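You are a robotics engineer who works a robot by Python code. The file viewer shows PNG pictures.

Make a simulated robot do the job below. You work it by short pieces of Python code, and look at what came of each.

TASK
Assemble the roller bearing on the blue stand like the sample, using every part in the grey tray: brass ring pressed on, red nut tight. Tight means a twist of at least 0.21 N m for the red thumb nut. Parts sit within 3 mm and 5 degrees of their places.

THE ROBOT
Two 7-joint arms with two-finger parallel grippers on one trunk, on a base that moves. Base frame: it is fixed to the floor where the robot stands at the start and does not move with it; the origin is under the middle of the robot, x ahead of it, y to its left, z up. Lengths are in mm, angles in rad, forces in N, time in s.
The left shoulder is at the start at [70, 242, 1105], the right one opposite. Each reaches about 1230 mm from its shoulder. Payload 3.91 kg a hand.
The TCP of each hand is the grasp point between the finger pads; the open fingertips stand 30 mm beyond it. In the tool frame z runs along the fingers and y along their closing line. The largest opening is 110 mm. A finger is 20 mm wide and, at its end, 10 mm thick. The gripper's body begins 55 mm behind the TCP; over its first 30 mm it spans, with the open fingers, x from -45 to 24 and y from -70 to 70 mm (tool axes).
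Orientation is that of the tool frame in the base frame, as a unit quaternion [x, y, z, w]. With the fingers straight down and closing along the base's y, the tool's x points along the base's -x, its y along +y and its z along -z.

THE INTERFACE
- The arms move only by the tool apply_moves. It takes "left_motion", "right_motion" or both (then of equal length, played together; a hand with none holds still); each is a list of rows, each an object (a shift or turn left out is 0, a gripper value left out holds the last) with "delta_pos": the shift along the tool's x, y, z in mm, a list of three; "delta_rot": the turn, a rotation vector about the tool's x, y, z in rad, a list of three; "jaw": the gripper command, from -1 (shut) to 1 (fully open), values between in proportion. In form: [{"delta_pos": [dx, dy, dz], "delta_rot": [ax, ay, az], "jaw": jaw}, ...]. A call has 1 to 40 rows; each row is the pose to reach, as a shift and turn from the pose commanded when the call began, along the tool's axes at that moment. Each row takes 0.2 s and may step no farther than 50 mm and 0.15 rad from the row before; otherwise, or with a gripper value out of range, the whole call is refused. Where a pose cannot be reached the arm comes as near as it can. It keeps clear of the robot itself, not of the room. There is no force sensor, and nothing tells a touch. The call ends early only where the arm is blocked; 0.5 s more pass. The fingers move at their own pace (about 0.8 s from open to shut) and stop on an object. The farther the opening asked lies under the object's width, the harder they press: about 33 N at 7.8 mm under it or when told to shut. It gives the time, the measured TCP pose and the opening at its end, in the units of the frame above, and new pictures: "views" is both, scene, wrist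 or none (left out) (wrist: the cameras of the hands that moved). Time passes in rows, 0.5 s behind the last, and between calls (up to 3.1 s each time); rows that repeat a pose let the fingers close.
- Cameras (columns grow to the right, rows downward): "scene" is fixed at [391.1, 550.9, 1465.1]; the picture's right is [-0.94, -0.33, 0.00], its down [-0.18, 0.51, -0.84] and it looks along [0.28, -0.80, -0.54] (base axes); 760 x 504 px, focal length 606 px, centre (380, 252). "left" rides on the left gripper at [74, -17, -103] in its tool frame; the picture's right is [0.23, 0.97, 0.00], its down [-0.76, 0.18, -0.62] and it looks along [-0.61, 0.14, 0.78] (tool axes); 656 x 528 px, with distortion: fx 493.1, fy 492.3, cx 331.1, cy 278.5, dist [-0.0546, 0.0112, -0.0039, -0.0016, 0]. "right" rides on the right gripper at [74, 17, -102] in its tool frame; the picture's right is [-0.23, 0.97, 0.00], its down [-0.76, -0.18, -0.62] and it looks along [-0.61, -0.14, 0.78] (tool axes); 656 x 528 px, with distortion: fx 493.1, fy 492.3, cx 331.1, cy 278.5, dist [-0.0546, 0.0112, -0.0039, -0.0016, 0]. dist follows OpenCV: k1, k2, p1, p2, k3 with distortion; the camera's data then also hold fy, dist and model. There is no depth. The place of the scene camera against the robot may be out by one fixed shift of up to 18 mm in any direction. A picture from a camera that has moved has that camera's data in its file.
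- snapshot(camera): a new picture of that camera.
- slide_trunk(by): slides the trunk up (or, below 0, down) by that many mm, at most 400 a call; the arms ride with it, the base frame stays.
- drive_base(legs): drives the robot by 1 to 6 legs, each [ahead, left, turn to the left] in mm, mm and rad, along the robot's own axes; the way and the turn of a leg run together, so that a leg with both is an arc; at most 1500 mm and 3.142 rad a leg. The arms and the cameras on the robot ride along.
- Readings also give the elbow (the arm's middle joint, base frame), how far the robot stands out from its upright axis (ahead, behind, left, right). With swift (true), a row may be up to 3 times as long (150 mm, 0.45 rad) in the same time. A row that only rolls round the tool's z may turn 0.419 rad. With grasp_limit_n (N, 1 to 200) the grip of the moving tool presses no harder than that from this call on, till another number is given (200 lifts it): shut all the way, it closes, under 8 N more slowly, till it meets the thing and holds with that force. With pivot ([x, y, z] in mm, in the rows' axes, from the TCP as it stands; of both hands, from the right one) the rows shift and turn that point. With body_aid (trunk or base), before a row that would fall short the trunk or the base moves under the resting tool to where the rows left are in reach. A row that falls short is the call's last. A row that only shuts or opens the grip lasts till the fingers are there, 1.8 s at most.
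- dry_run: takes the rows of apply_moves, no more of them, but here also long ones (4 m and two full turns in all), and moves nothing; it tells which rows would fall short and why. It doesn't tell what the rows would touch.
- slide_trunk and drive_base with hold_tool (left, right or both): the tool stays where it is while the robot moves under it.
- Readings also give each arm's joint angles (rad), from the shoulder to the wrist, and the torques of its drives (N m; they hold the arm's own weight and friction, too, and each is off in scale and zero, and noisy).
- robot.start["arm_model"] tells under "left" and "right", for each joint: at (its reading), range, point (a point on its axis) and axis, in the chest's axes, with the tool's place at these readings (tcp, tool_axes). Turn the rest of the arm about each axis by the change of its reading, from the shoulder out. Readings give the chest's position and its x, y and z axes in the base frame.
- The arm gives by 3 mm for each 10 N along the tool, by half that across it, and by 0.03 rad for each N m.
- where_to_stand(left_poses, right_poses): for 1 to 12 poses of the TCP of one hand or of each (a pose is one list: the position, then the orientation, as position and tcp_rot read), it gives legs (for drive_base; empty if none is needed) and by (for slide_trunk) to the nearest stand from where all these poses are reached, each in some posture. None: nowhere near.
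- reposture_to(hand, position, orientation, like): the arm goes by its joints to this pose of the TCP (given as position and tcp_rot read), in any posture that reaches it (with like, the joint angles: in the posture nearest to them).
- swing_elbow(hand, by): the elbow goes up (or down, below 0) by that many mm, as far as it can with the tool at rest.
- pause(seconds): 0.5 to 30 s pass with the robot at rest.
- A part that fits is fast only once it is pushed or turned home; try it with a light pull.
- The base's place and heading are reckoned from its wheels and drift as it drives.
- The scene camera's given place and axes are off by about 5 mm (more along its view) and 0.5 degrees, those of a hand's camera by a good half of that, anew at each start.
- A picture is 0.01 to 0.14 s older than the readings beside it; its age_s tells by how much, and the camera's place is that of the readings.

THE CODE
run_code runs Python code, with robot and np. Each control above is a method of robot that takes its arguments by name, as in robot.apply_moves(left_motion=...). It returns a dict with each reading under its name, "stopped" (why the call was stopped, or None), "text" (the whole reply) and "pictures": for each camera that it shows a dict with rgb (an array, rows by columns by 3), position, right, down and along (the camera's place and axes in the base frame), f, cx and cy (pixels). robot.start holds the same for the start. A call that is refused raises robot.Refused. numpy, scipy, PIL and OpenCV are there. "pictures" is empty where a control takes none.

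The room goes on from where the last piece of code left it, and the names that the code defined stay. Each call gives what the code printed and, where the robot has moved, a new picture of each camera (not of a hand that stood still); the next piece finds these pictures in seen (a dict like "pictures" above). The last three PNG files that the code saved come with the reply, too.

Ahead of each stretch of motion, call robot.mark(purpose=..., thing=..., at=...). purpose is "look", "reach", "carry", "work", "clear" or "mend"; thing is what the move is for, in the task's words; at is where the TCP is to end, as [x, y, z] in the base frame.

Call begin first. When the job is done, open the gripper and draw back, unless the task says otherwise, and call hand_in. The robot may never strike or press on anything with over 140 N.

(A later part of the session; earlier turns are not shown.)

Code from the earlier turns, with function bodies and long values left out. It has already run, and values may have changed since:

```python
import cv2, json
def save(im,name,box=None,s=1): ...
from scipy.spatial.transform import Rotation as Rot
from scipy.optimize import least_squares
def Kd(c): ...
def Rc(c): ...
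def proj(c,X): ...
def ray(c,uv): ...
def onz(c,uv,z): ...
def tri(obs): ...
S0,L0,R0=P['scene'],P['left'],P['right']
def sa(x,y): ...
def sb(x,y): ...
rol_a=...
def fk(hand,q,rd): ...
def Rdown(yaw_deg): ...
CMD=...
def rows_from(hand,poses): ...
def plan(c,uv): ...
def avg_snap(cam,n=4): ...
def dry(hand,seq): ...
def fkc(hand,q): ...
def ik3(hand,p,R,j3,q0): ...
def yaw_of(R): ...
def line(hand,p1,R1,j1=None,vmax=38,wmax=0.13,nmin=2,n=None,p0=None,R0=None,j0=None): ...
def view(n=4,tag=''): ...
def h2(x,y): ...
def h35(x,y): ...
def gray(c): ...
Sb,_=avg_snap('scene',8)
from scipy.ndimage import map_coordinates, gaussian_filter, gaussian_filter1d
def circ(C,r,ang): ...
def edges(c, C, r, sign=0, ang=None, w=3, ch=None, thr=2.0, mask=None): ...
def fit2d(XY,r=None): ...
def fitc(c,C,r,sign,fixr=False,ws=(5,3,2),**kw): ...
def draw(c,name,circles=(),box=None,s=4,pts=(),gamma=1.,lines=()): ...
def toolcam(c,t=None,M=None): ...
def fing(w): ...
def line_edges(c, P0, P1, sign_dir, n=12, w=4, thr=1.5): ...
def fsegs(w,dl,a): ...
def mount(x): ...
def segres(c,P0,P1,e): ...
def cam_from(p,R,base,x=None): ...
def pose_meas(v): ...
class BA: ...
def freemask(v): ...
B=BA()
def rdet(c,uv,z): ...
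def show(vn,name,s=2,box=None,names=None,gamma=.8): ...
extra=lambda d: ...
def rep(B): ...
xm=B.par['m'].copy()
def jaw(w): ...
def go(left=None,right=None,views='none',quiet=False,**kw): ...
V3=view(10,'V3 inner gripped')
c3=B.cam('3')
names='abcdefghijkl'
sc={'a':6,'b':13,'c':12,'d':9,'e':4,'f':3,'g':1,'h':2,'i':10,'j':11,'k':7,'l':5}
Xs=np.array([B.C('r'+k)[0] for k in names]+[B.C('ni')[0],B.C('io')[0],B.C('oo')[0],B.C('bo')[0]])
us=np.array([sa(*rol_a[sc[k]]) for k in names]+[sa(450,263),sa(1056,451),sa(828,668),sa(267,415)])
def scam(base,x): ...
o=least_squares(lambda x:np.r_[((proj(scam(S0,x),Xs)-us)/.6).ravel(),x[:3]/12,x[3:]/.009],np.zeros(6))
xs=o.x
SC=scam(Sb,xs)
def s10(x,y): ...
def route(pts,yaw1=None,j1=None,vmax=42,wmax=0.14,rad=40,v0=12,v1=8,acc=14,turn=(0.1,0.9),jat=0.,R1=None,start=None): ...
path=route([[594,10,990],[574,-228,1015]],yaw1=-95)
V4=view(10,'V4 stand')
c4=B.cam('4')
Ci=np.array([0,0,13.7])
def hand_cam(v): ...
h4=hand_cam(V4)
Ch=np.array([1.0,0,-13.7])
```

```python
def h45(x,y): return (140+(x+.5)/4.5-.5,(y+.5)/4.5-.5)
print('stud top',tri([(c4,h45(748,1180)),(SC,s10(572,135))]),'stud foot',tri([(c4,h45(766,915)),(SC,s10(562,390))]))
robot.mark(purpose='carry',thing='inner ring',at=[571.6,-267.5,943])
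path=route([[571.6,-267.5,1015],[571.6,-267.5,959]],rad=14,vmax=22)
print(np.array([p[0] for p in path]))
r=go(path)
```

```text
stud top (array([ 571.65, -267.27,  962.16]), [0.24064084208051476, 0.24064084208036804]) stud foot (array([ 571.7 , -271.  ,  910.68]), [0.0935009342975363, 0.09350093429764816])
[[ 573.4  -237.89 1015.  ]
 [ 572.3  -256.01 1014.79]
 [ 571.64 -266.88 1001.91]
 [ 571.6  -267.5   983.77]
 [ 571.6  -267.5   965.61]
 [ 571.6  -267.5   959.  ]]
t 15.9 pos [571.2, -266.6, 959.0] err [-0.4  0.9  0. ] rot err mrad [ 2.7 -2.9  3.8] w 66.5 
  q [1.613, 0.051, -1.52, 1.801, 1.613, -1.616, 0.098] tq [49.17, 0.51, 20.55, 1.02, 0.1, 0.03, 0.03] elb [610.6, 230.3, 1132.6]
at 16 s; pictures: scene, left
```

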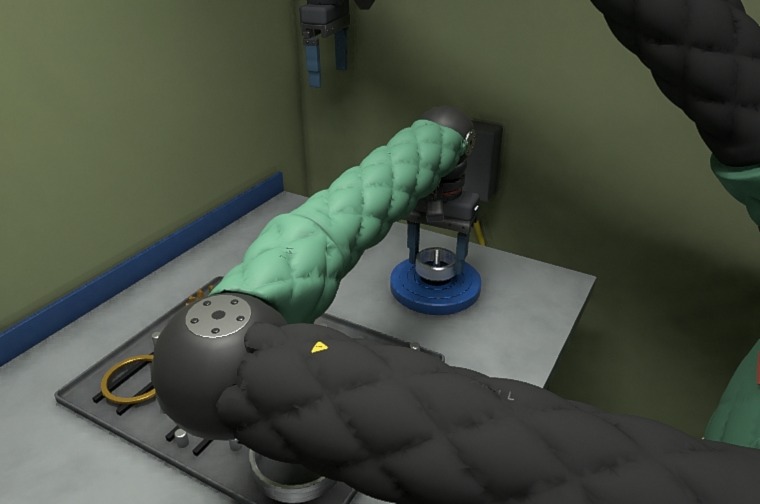

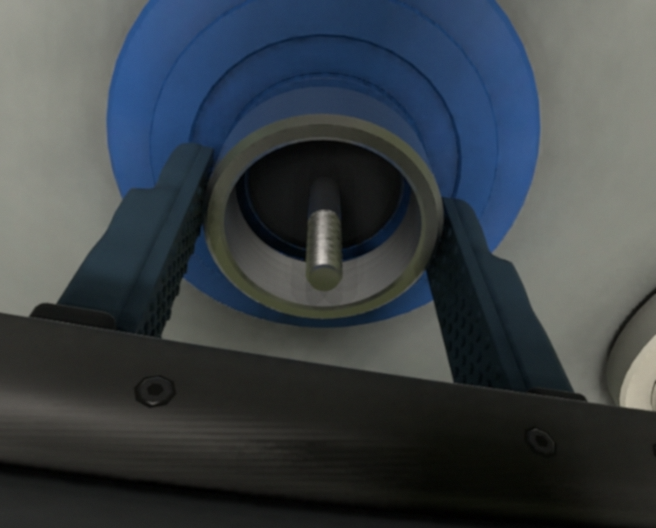

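```python
V5=view(10,'V5 stand')
B.add_view('5',V5); c5=B.cam('5'); print(pose_meas(V5)[0])
Cs=np.array([571.5,-268.5,904.5])
draw(c5,'a.png',[(Cs-[0,0,1],73.4),(Cs+[0,0,2],59),(Cs+[0,0,2],47),(Cs+[0,0,2],34),(Cs+[0,0,6.5],26.4),(Cs+[0,0,57.5],4)],box=(95,0,555,335),s=3.5,gamma=.6)
draw(c5,'b.png',box=(215,70,435,300),s=6,gamma=.45)
```

```text
[ 570.01 -267.33  958.99]
at 16 s; pictures: a.png, b.png
```

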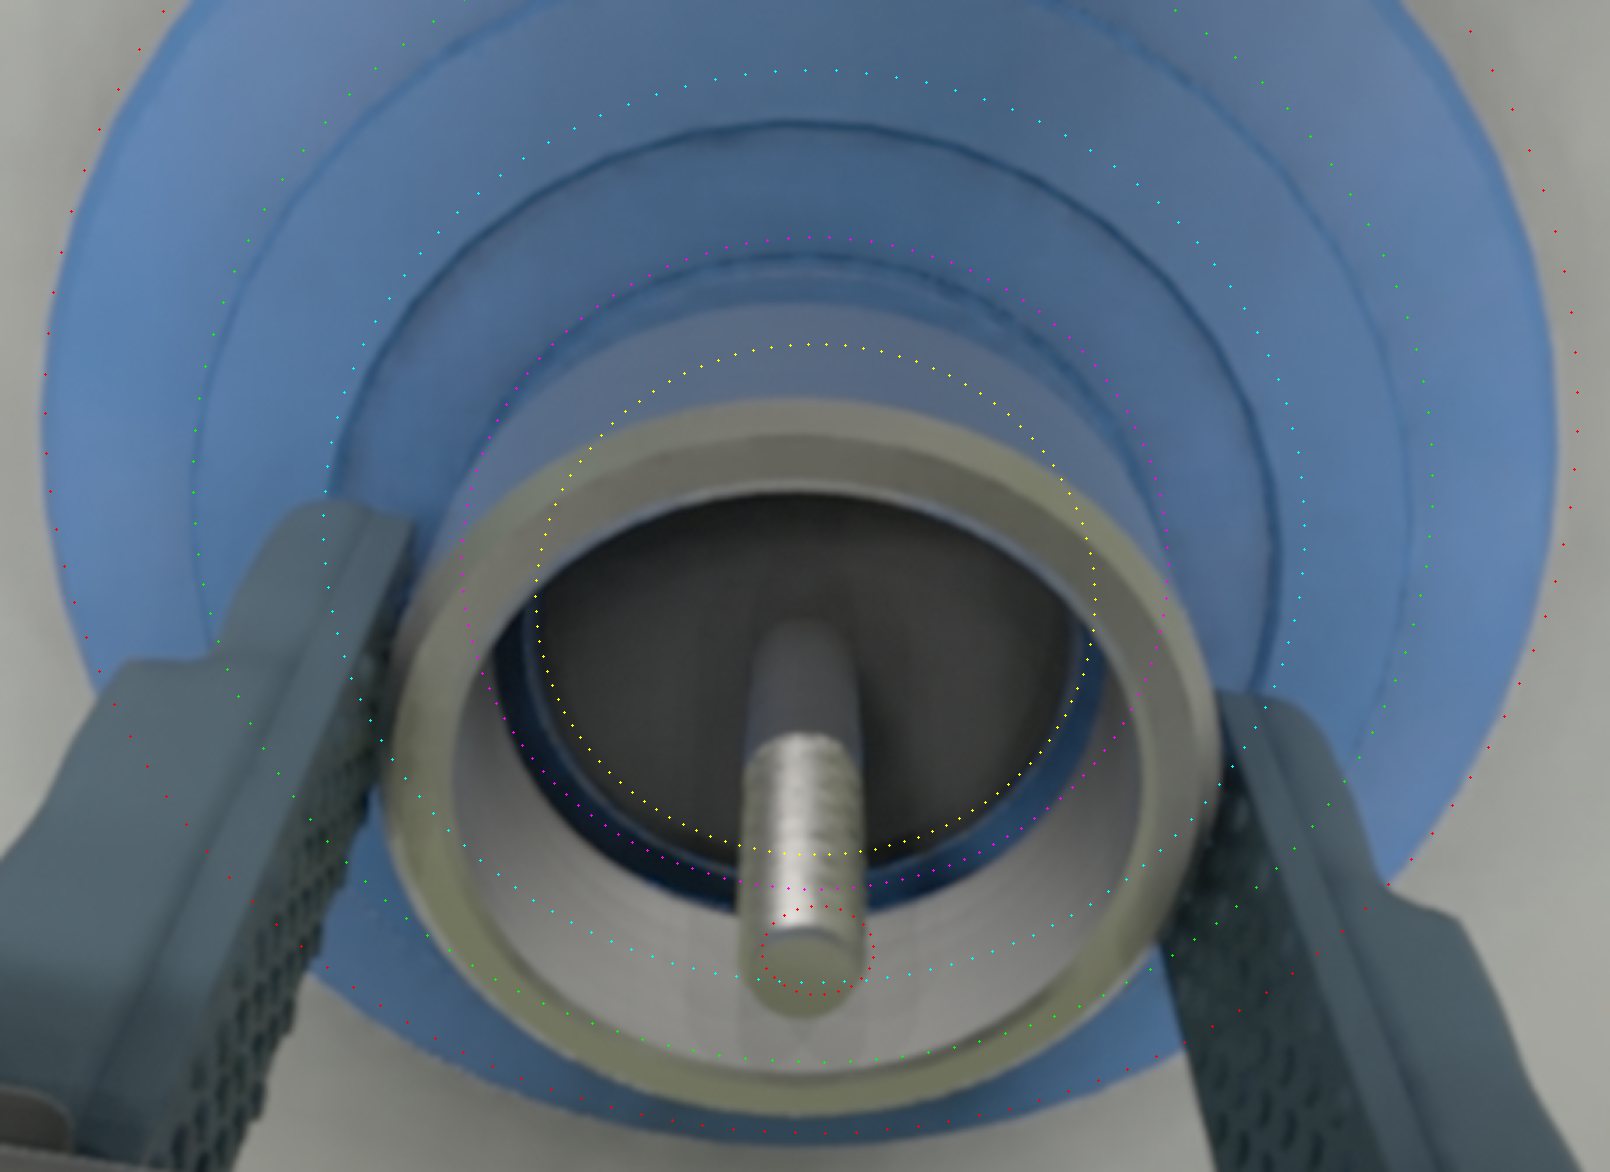

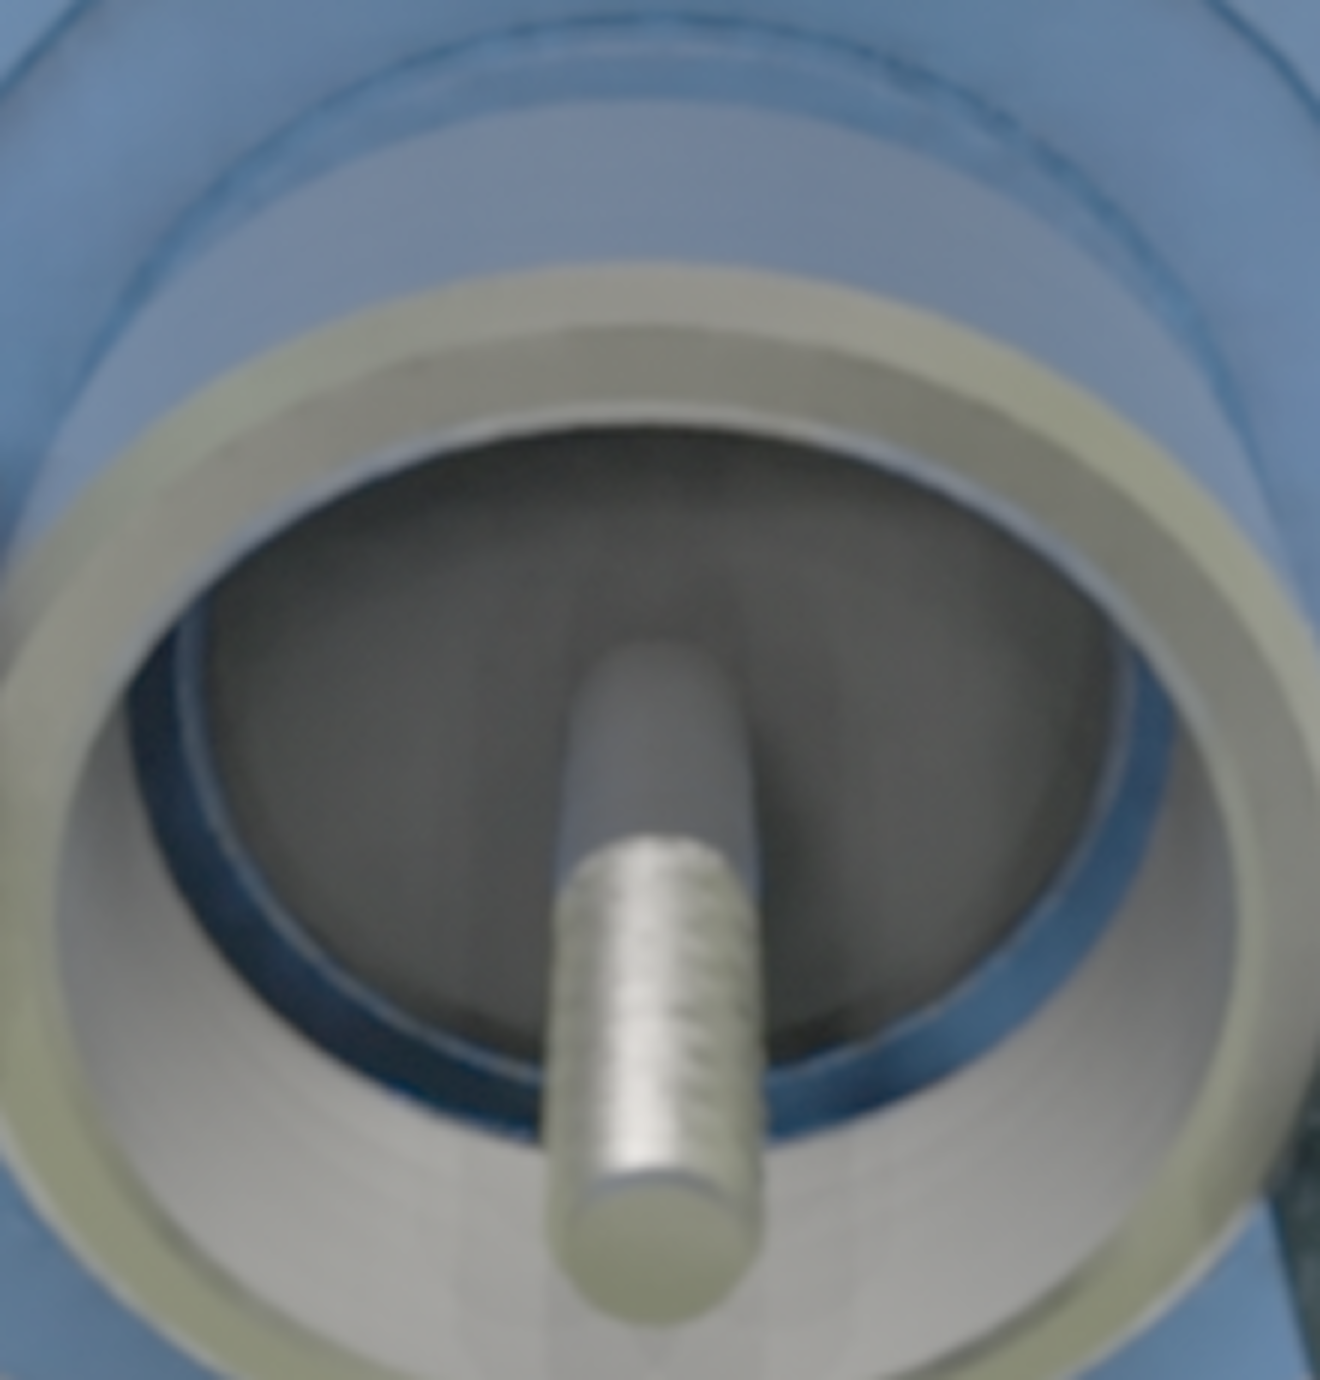

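```python
def edges(c,C,r,sign=0,ang=None,w=3,ch=None,thr=2.,mask=None):
    # sign +1 brighter outside, -1 darker outside, 'v' dark line
    if ang is None: ang=np.linspace(0,2*np.pi,120,endpoint=False)
    ang=np.asarray(ang)
    g=gray(c) if ch is None else c['img']@np.array(ch,np.float32)
    p=proj(c,circ(C,r,ang)); t=proj(c,circ(C,r,ang+1e-3))-p; t/=np.linalg.norm(t,axis=1,keepdims=True)
    n=np.c_[t[:,1],-t[:,0]]; o=proj(c,circ(C,r+.5,ang))-p; n*=np.sign((n*o).sum(1))[:,None]
    s=np.arange(-w-3,w+3.01,.25); prof=0
    for k in (-2,-1,0,1,2) if r>20 else (-1,0,1):
        Q=p[:,None]+n[:,None]*s[None,:,None]+k*t[:,None]
        prof=prof+map_coordinates(g,[Q[...,1],Q[...,0]],order=1,mode='nearest')/(5 if r>20 else 3)
    if sign=='v': d=gaussian_filter1d(prof,3.5,axis=1,order=2,mode='nearest')*16*3
    else:
        d=gaussian_filter1d(prof,2.5,axis=1,order=1,mode='nearest')*4; d=np.abs(d) if sign==0 else d*sign
    out=[];A=[];H,W=g.shape
    for i in range(len(ang)):
        k=12+np.argmax(d[i,12:-12])
        if k in (12,len(s)-13) or d[i,k]<thr: continue
        a,b,e=d[i,k-1:k+2]; x=s[k]+.25*.5*(a-e)/(a-2*b+e-1e-9); q=p[i]+n[i]*x
        if not(3<q[0]<W-4 and 3<q[1]<H-4): continue
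        if mask is not None and not mask[int(round(q[1])),int(round(q[0]))]: continue
        out.append(q);A.append(ang[i])
    return np.array(out).reshape(-1,2),np.array(A)
def pose_est(v):
    p,R,p1=pose_meas(v); pc,Rc_=v['cmd']
    return (2*p+pc)/3, Rot.from_rotvec((Rc_*R.inv()).as_rotvec()*.12)*R
def mask_ring(v,C,ro,ri,h,pad=3):
    m=freemask(v).astype(np.uint8); c=hand_cam(v); a=np.linspace(0,2*np.pi,90,endpoint=False); k=np.zeros_like(m)
    T=lambda r,dz:np.round(proj(c,circ(C-[0,0,dz],r,a))).astype(np.int32)
    cv2.fillConvexPoly(k,cv2.convexHull(np.vstack([T(ro,0),T(ro,h)])),1)
    if ri:
        i1=np.zeros_like(m); i2=np.zeros_like(m); cv2.fillPoly(i1,[T(ri,0)],1); cv2.fillPoly(i2,[T(ri,h)],1); k[(i1&i2)>0]=0
    k=cv2.dilate(k,np.ones((2*pad+1,)*2,np.uint8)); v['mask']=(m>0)&(k==0)
for v in (V3,V4,V5): mask_ring(v,Ch,33.6,27,23.5)
for n,v in (('3',V3),('4',V4),('5',V5)):
    if n in B.views: B.views.remove(n)
    B.add_view(n,v,sp=.55,sr=.0012,pose=pose_est(v))
BL=(-1,0,1); A120=np.linspace(0,2*np.pi,72,endpoint=False)
B.add_circ('s_rim','xyS','zS','rS',-1,init=[571.5,-268.5,903.5,73],ang=A120,ch=BL)
B.add_circ('s_A','xyS','zSA','rSA','v',init=[571.5,-268.5,905,57.3],ang=A120,thr=1.,wt=.6)
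B.add_circ('s_B','xyS','zSB','rSB','v',init=[571.5,-268.5,905,44.5],ang=A120,thr=1.,wt=.6)
B.add_circ('s_C','xyS','zSC','rSC','v',init=[571.5,-268.5,905,33],ang=A120,thr=1.,wt=.6)
B.add_circ('s_sp','xyS','zSp','rSp',1,init=[571.5,-268.5,911,26.3],ang=A120,ch=BL,wt=.6)
B.par['v5'][:3]=[-.7,1.2,0]
pairs4=[('4','s_rim'),('4','s_B'),('4','s_sp',dict(ang=np.radians(np.arange(170,380,6)))),('5','s_rim'),('5','s_A'),('5','s_B'),('5','s_C'),('5','s_sp'),('3','oo'),('3','oi'),('3','wo')]
standkeys={'xyS','zS','rS','zSA','rSA','zSB','rSB','zSC','rSC','zSp','rSp','v4','v5','v3'}
def tie(d): return np.array([(d['zSA'][0]-d['zS'][0]-1.5)/1.5,(d['zSB'][0]-d['zS'][0]-1.5)/1.5,(d['zSC'][0]-d['zS'][0]-1.5)/1.5])
for w in (7,3,2):
    B.detect(pairs4,w); B.solve(free=lambda k:k in standkeys,extra=tie)
def rep(B,keys=None):
    for k in B.par:
        if keys is not None and k not in keys: continue
        if k[0] in 'vm': print(k,B.par[k][:3],B.par[k][3:6]*1000,B.par[k][6:],'sd',B.sd[k][:3],B.sd[k][3:6]*1000)
        else: print(k,B.par[k],'sd',B.sd[k])
    print([(o[0],o[1],len(r),round(float(np.median(np.abs(r))),2)) for o,r in zip(B.obs,B.res(B.par))])
rep(B,standkeys)
for vn,nm in (('4','a.png'),('5','b.png')):
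    draw(B.cam(vn),nm,[B.C(k) for k in B.circ if k[:2]=='s_'],box=(95,0,555,335),s=3.3,gamma=.6,pts=[o[4] for o in B.obs if o[0]==vn])
```

```text
v3 [-0.62  0.96  0.03] [-0.07  0.05  0.36] [] sd [0.28 0.07 0.39] [1.18 1.16 1.03]
v4 [-0.22 -0.67  0.43] [-0.54  0.13 -0.04] [] sd [0.4  0.46 0.51] [1.17 1.16 1.2 ]
v5 [ 0.22  0.67 -0.43] [-0.15 -0.28  0.01] [] sd [0.4  0.46 0.51] [1.12 1.04 1.2 ]
xyS [ 571.79 -272.91] sd [0.41 1.25]
zS [898.33] sd [2.28]
rS [75.5] sd [0.91]
zSA [902.09] sd [2.3]
rSA [59.96] sd [0.74]
zSB [901.77] sd [2.31]
rSB [46.99] sd [0.58]
zSC [897.16] sd [2.32]
rSC [35.03] sd [0.44]
zSp [906.23] sd [2.23]
rSp [27.11] sd [0.36]
[('4', 's_rim', 35, 0.1), ('4', 's_sp', 31, 0.13), ('5', 's_rim', 40, 0.13), ('5', 's_A', 28, 0.1), ('5', 's_B', 33, 0.15), ('5', 's_C', 33, 0.23), ('5', 's_sp', 29, 0.15), ('3', 'oo', 11, 0.19), ('3', 'oi', 11, 0.77), ('3', 'wo', 18, 0.5)]
at 16 s; pictures: a.png, b.png
```

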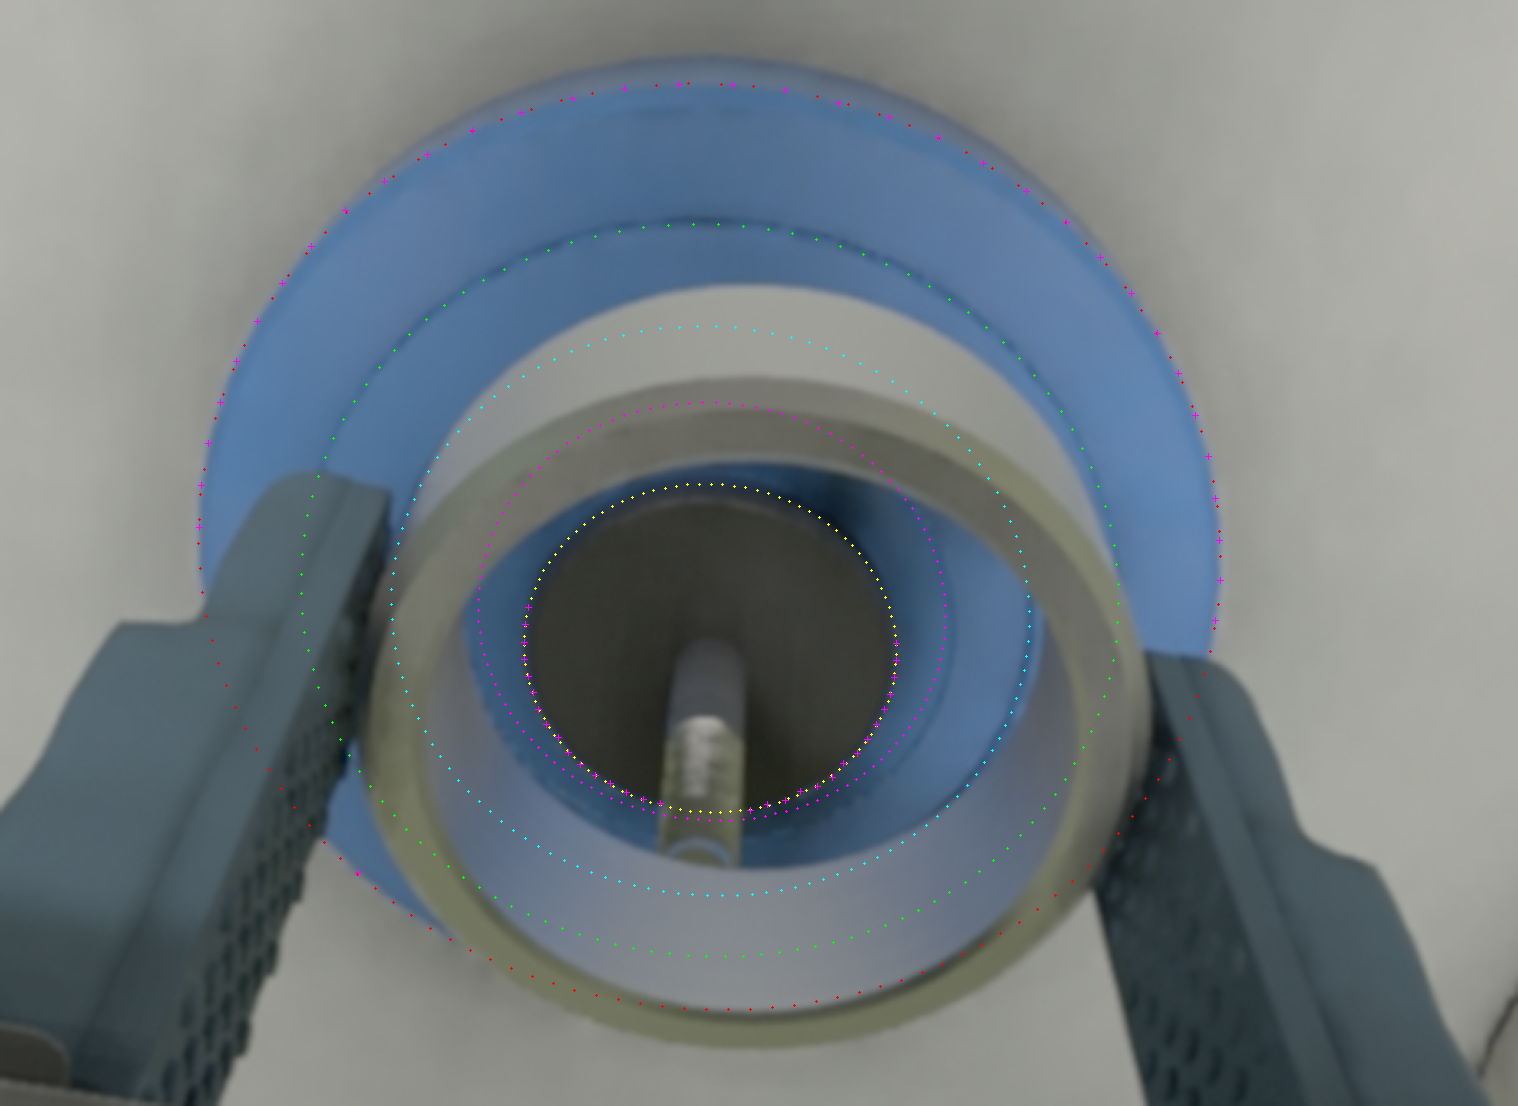

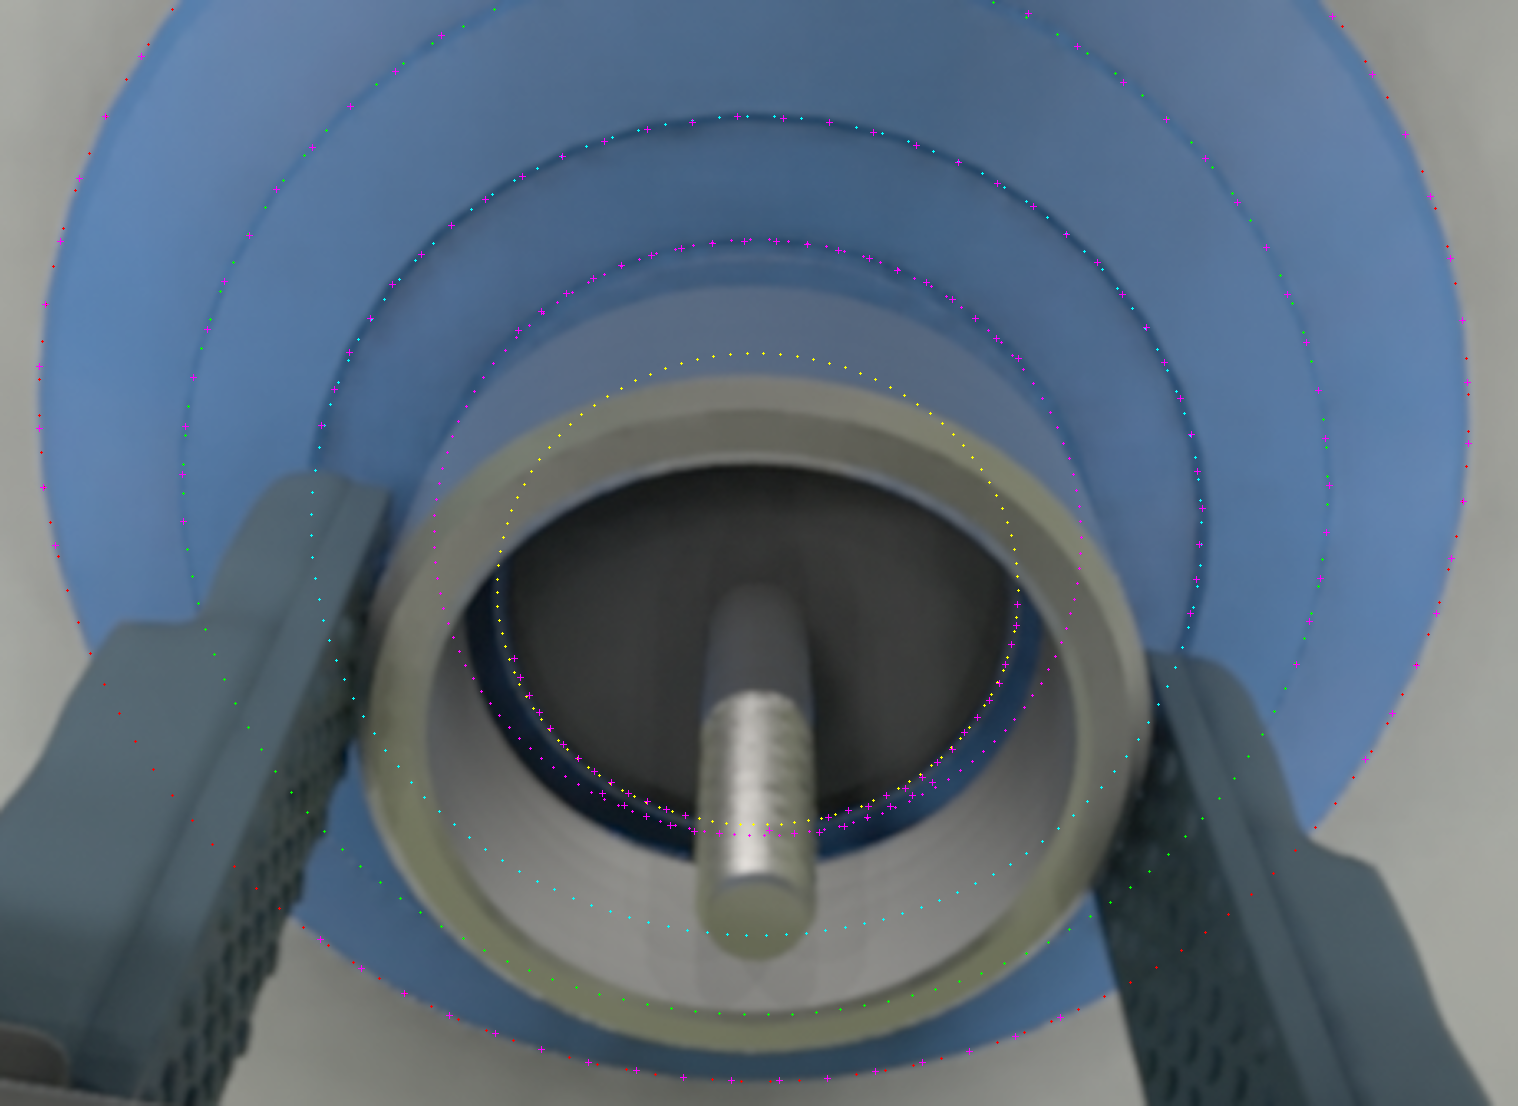

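```python
S5,_=avg_snap('scene',12); SC5=scam(S5,xs)
h5=hand_cam(V5); h4=hand_cam(V4)
def arc(a,b,st=4): return np.radians(np.arange(a,b,st))
# ring in hand: edges per circle, at assumed top z=-14
zt=-14.0
for nm,h in (('4',h4),('5',h5)):
    print(nm)
    print(' top outer',fitc(h,[1,0,zt],31.2,0,ws=(2,1.5),thr=1.5,mask=None))
    print(' top inner',fitc(h,[1,0,zt],27.7,0,ws=(2,1.5),thr=1.5,ang=arc(-80,80)))
draw(SC5,'a.png',box=(385,225,490,320),s=13,gamma=.7)
draw(h5,'b.png',box=(195,105,455,330),s=6,gamma=.7)
```

```text
4
 top outer (array([  1.61,   0.1 , -14.  ]), np.float64(31.660803214932745), 101, 0.0742968319496029)
 top inner (array([  0.87,  -0.08, -14.  ]), np.float64(27.245077071267254), 33, 0.012408070606756638)
5
 top outer (array([  1.68,   0.1 , -14.  ]), np.float64(31.690443513359888), 93, 0.035911036089594006)
 top inner (array([  0.91,  -0.06, -14.  ]), np.float64(27.18105351543544), 37, 0.015257702501969561)
at 16 s; pictures: a.png, b.png
```

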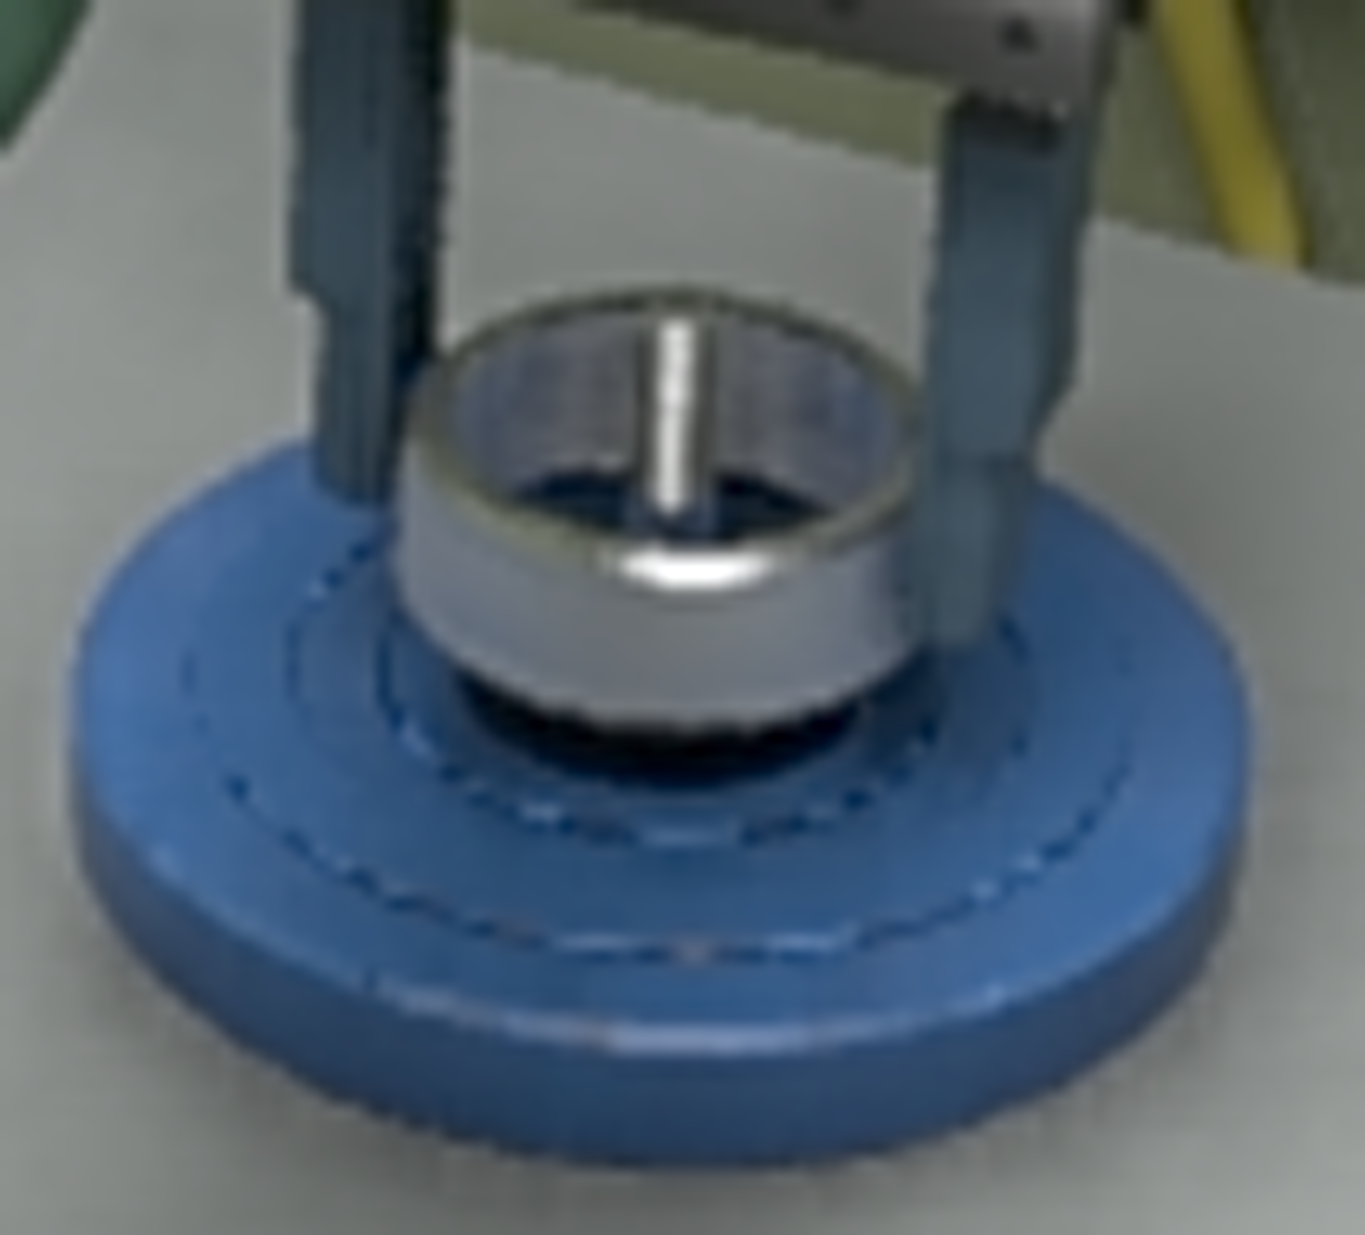

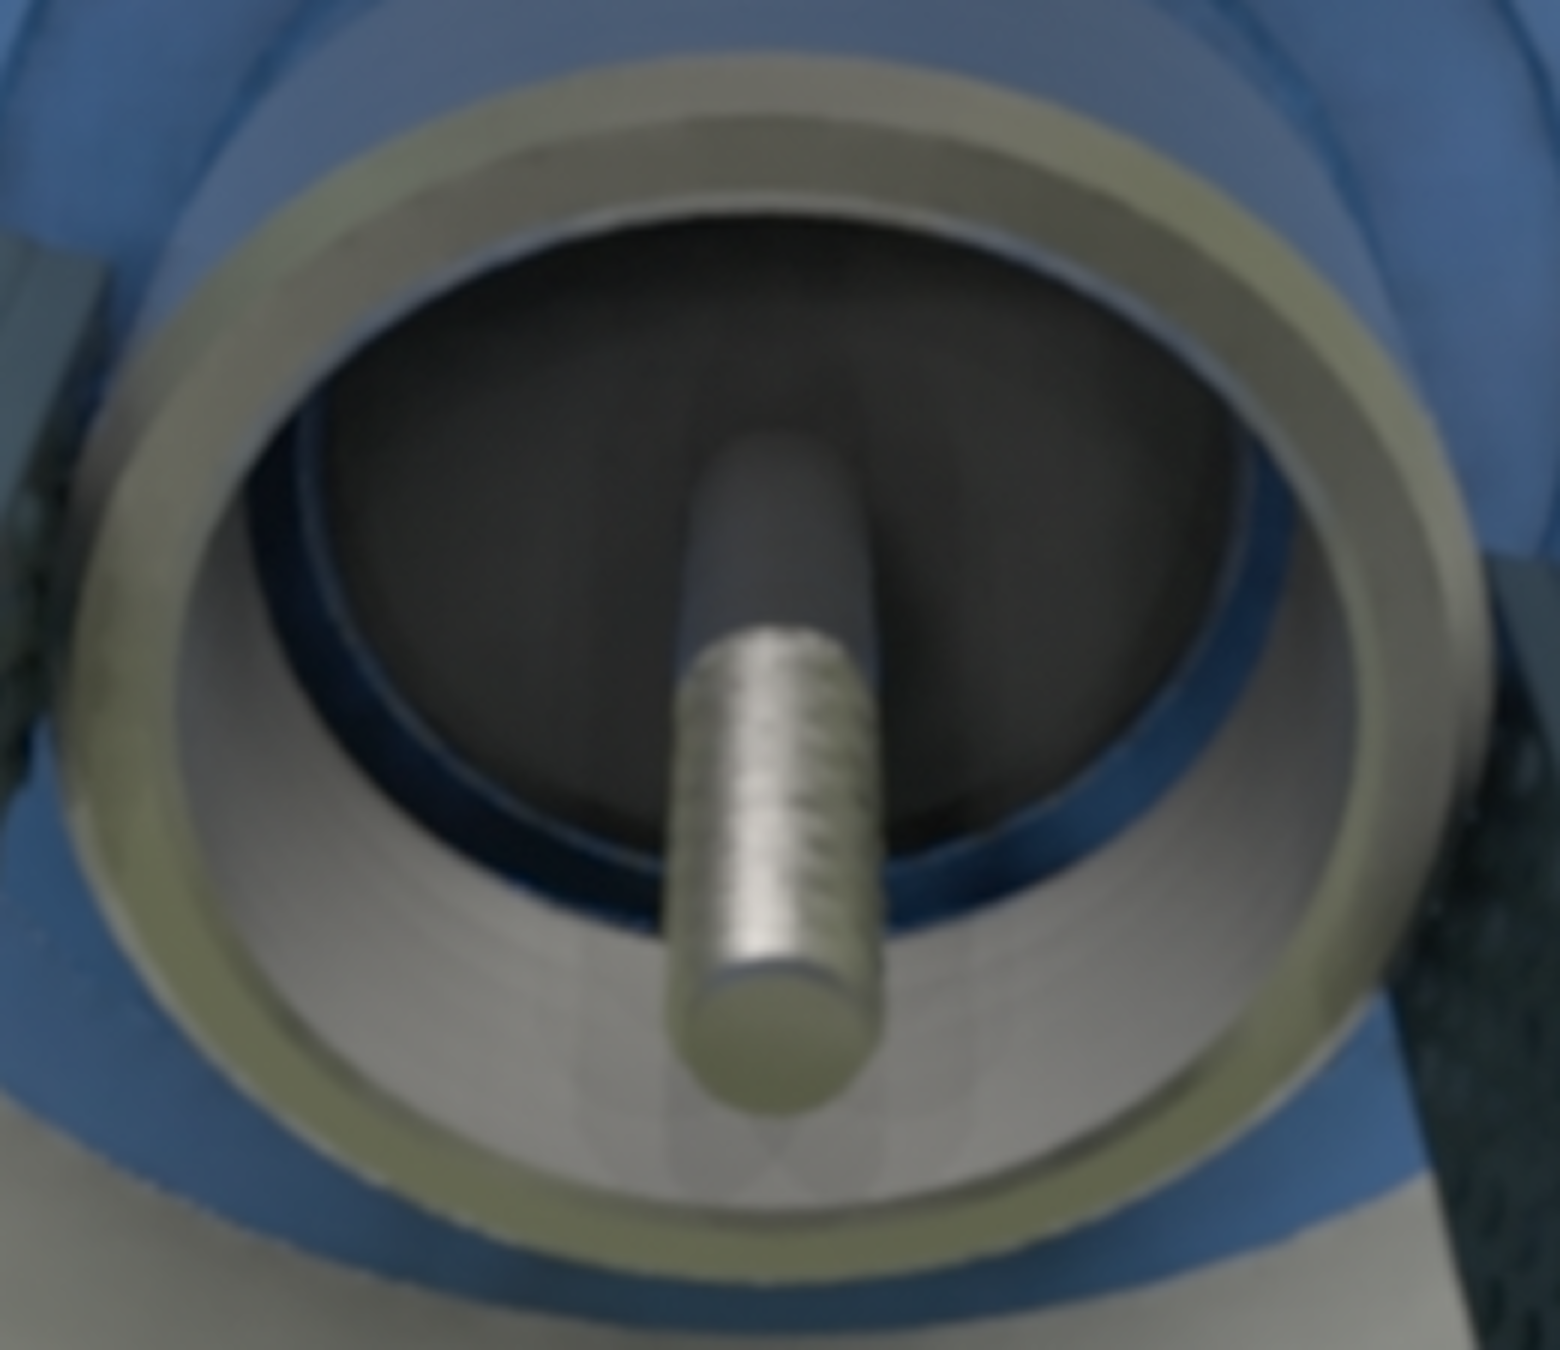

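```python
p5,R5=B.pose('5'); c5=B.cam('5')
def hand2world(p,R,h): return p+(R*Rdown(0).inv()).apply(h)
Cr=hand2world(p5,R5,[1.8,0.1,-14.3]); print('ring top centre',Cr,'tcp',p5)
e1,_=edges(SC5,Cr,31.8,1,ang=arc(215,345,3),w=3)       # far silhouette
e2,_=edges(SC5,Cr-[0,0,22.5],33.5,-1,ang=arc(60,150,3),w=3)  # near lower silhouette
SCb=scam(Sb,xs)
Cs0,rs0=B.C('s_rim')
e3,_=edges(SCb,[571,-268,904],73.3,-1,ang=arc(185,380,3),w=3,ch=BL)
for zS in (896,898,900,902,904):
    k=(zS-c5['position'][2])/(Cs0[2]-c5['position'][2]); Cs=c5['position']+(Cs0-c5['position'])*k
    a,_=fit2d(onz(SCb,e3,zS)[:,:2],rs0*k); b,_=fit2d(onz(SC5,e1,Cr[2])[:,:2],31.8); b2,_=fit2d(onz(SC5,e2,Cr[2]-22.5)[:,:2],33.5)
    print(zS,'stand',Cs,'r',round(rs0*k,2),'scene-hand: stand',a-Cs[:2],'ring top',b-Cr[:2],'ring bottom',b2-Cr[:2], 'free r',fit2d(onz(SCb,e3,zS)[:,:2])[0])
# stand thickness from view 4
c4=B.cam('4')
for dz in (16,18,20,22):
    e,_=edges(c4,Cs0-[0,0,dz],rs0,1,ang=arc(70,125,3),w=3); print(dz,len(e),np.median(np.linalg.norm(onz(c4,e,Cs0[2]-dz)[:,:2]-Cs0[:2],axis=1))-rs0)
draw(SC5,'a.png',box=(385,225,490,320),s=13,gamma=.7,pts=[e1,e2,e3])
```

```text
ring top centre [ 570.74 -268.49  944.26] tcp [ 570.76 -266.72  958.56]
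896 stand [ 571.94 -274.06  896.  ] r 76.59 scene-hand: stand [-0.12 -4.32] ring top [0.86 0.12] ring bottom [ 1.09 -0.59] free r [ 573.7  -280.46   74.14]
898 stand [ 571.81 -273.07  898.  ] r 75.65 scene-hand: stand [ 0.05 -2.76] ring top [0.86 0.12] ring bottom [ 1.09 -0.59] free r [ 573.04 -277.62   73.89]
900 stand [ 571.68 -272.09  900.  ] r 74.72 scene-hand: stand [ 0.18 -1.56] ring top [0.86 0.12] ring bottom [ 1.09 -0.59] free r [ 572.39 -274.77   73.63]
902 stand [ 571.55 -271.1   902.  ] r 73.78 scene-hand: stand [ 0.29 -0.34] ring top [0.86 0.12] ring bottom [ 1.09 -0.59] free r [ 571.73 -271.93   73.37]
904 stand [ 571.42 -270.12  904.  ] r 72.84 scene-hand: stand [-0.42  0.7 ] ring top [0.86 0.12] ring bottom [ 1.09 -0.59] free r [ 571.08 -269.08   73.11]
16 19 0.309028592684669
18 19 -0.00774940958235959
20 19 -0.36443765470164635
22 19 -0.7105858801969731
at 16 s; pictures: a.png
```

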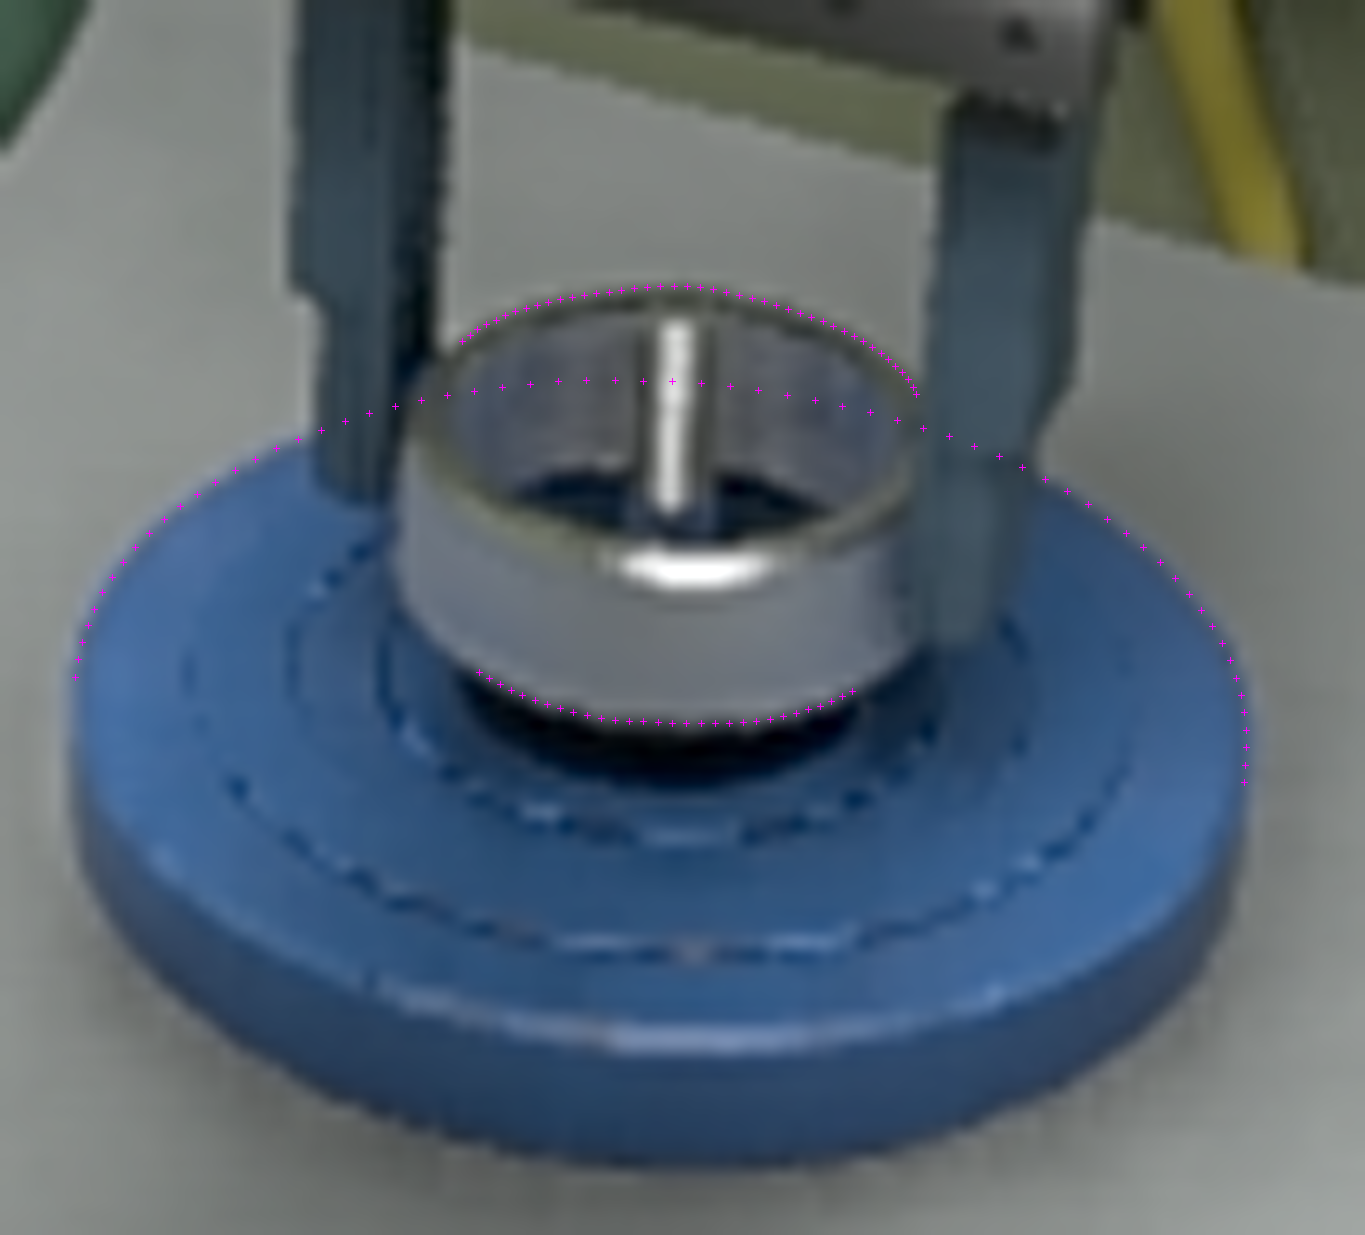

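```python
p0=CMD['left'][0].copy(); Rg=CMD['left'][1]; d=np.array([0.85,-2.7,0])
robot.mark(purpose='carry',thing='inner ring',at=(p0+d+[0,0,-17]).tolist())
path=[(p0+d*a+[0,0,-z],Rg,None) for a,z in ((.7,2),(1,5.5),(1,9.5),(1,13.5),(1,17))]
r=go(path)
```

```text
t 17.3 pos [570.8, -270.7, 943.4] err [-1.65 -0.5   1.4 ] rot err mrad [ 1.4 -1.5  3.8] w 66.5 
  q [1.595, 0.045, -1.534, 1.794, 1.592, -1.604, 0.096] tq [47.52, 2.13, 20.35, 1.67, 0.21, -0.37, -0.03] elb [612.3, 229.9, 1124.4]
at 17 s; pictures: scene, left
```

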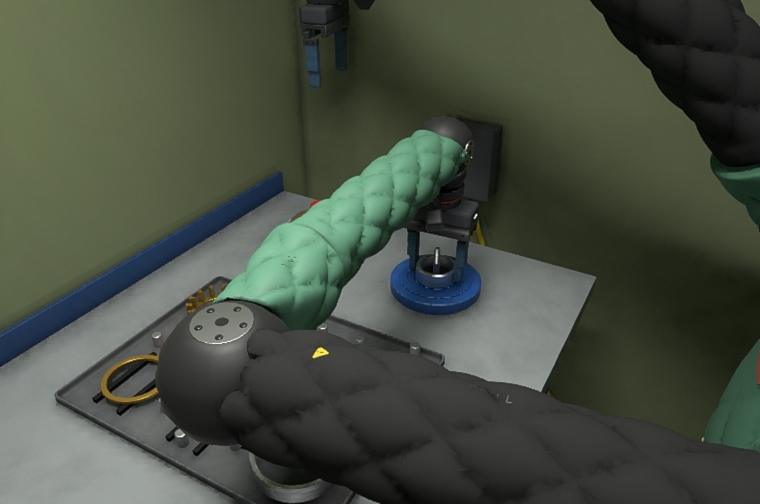

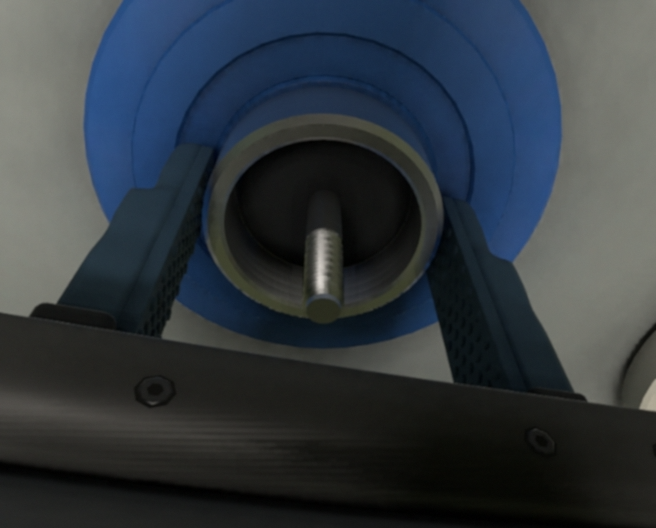

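```python
V6=view(10,'V6 inner seated'); mask_ring(V6,Ch,33.6,27,23.5)
B.add_view('6',V6,sp=.55,sr=.0012,pose=pose_est(V6))
B.prior['zS']=(np.array([901.7]),np.array([1.0]))
pairs6=[p for p in pairs4 if p[0]!='3']+[('6','s_rim'),('6','s_A'),('6','s_B')]
standkeys|={'v6'}; standkeys-={'v3'}
for w in (7,3,2):
    B.detect(pairs6,w); B.solve(free=lambda k:k in standkeys,extra=tie)
rep(B,standkeys)
h6=hand_cam(V6); Cf=fitc(h6,[1.7,0,-14.3],31.7,0,ws=(2,1.5),thr=1.5); print(Cf)
for k in '56':
    p,R=B.pose(k); print(k,p,hand2world(p,R,Cf[0]))
Cs=B.C('s_rim')[0]
draw(B.cam('6'),'a.png',box=(170,50,480,335),s=5,gamma=.55)
S6,_=avg_snap('scene',8); draw(scam(S6,xs),'b.png',box=(385,225,490,320),s=10,gamma=.7)
```

```text
v4 [-0.34 -1.06  0.2 ] [-0.69  0.19 -0.06] [] sd [0.34 0.36 0.43] [1.16 1.16 1.2 ]
v5 [0.15 0.77 0.03] [-0.12 -0.19  0.01] [] sd [0.33 0.33 0.32] [1.05 1.03 1.2 ]
xyS [ 571.55 -271.66] sd [0.33 0.57]
zS [901.1] sd [0.85]
rS [74.43] sd [0.39]
zSA [904.65] sd [0.88]
rSA [59.09] sd [0.32]
zSB [904.76] sd [0.91]
rSB [46.34] sd [0.25]
zSC [902.91] sd [0.94]
rSC [35.24] sd [0.22]
zSp [908.9] sd [0.89]
rSp [26.74] sd [0.2]
v6 [ 0.19  0.29 -0.05] [-0.46 -0.41  0.  ] [] sd [0.33 0.33 0.32] [1.04 1.02 1.2 ]
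[('4', 's_rim', 35, 0.11), ('4', 's_sp', 31, 0.12), ('5', 's_rim', 40, 0.14), ('5', 's_A', 28, 0.15), ('5', 's_B', 33, 0.12), ('5', 's_C', 18, 0.06), ('5', 's_sp', 29, 0.17), ('6', 's_rim', 39, 0.17), ('6', 's_A', 34, 0.2), ('6', 's_B', 31, 0.15)]
(array([  1.99,   0.15, -14.3 ]), np.float64(31.88794040099628), 93, 0.0364287615067056)
5 [ 570.69 -266.62  959.02] [ 570.71 -268.57  944.72]
6 [ 571.36 -270.39  942.74] [ 571.36 -272.35  928.44]
at 17 s; pictures: a.png, b.png
```

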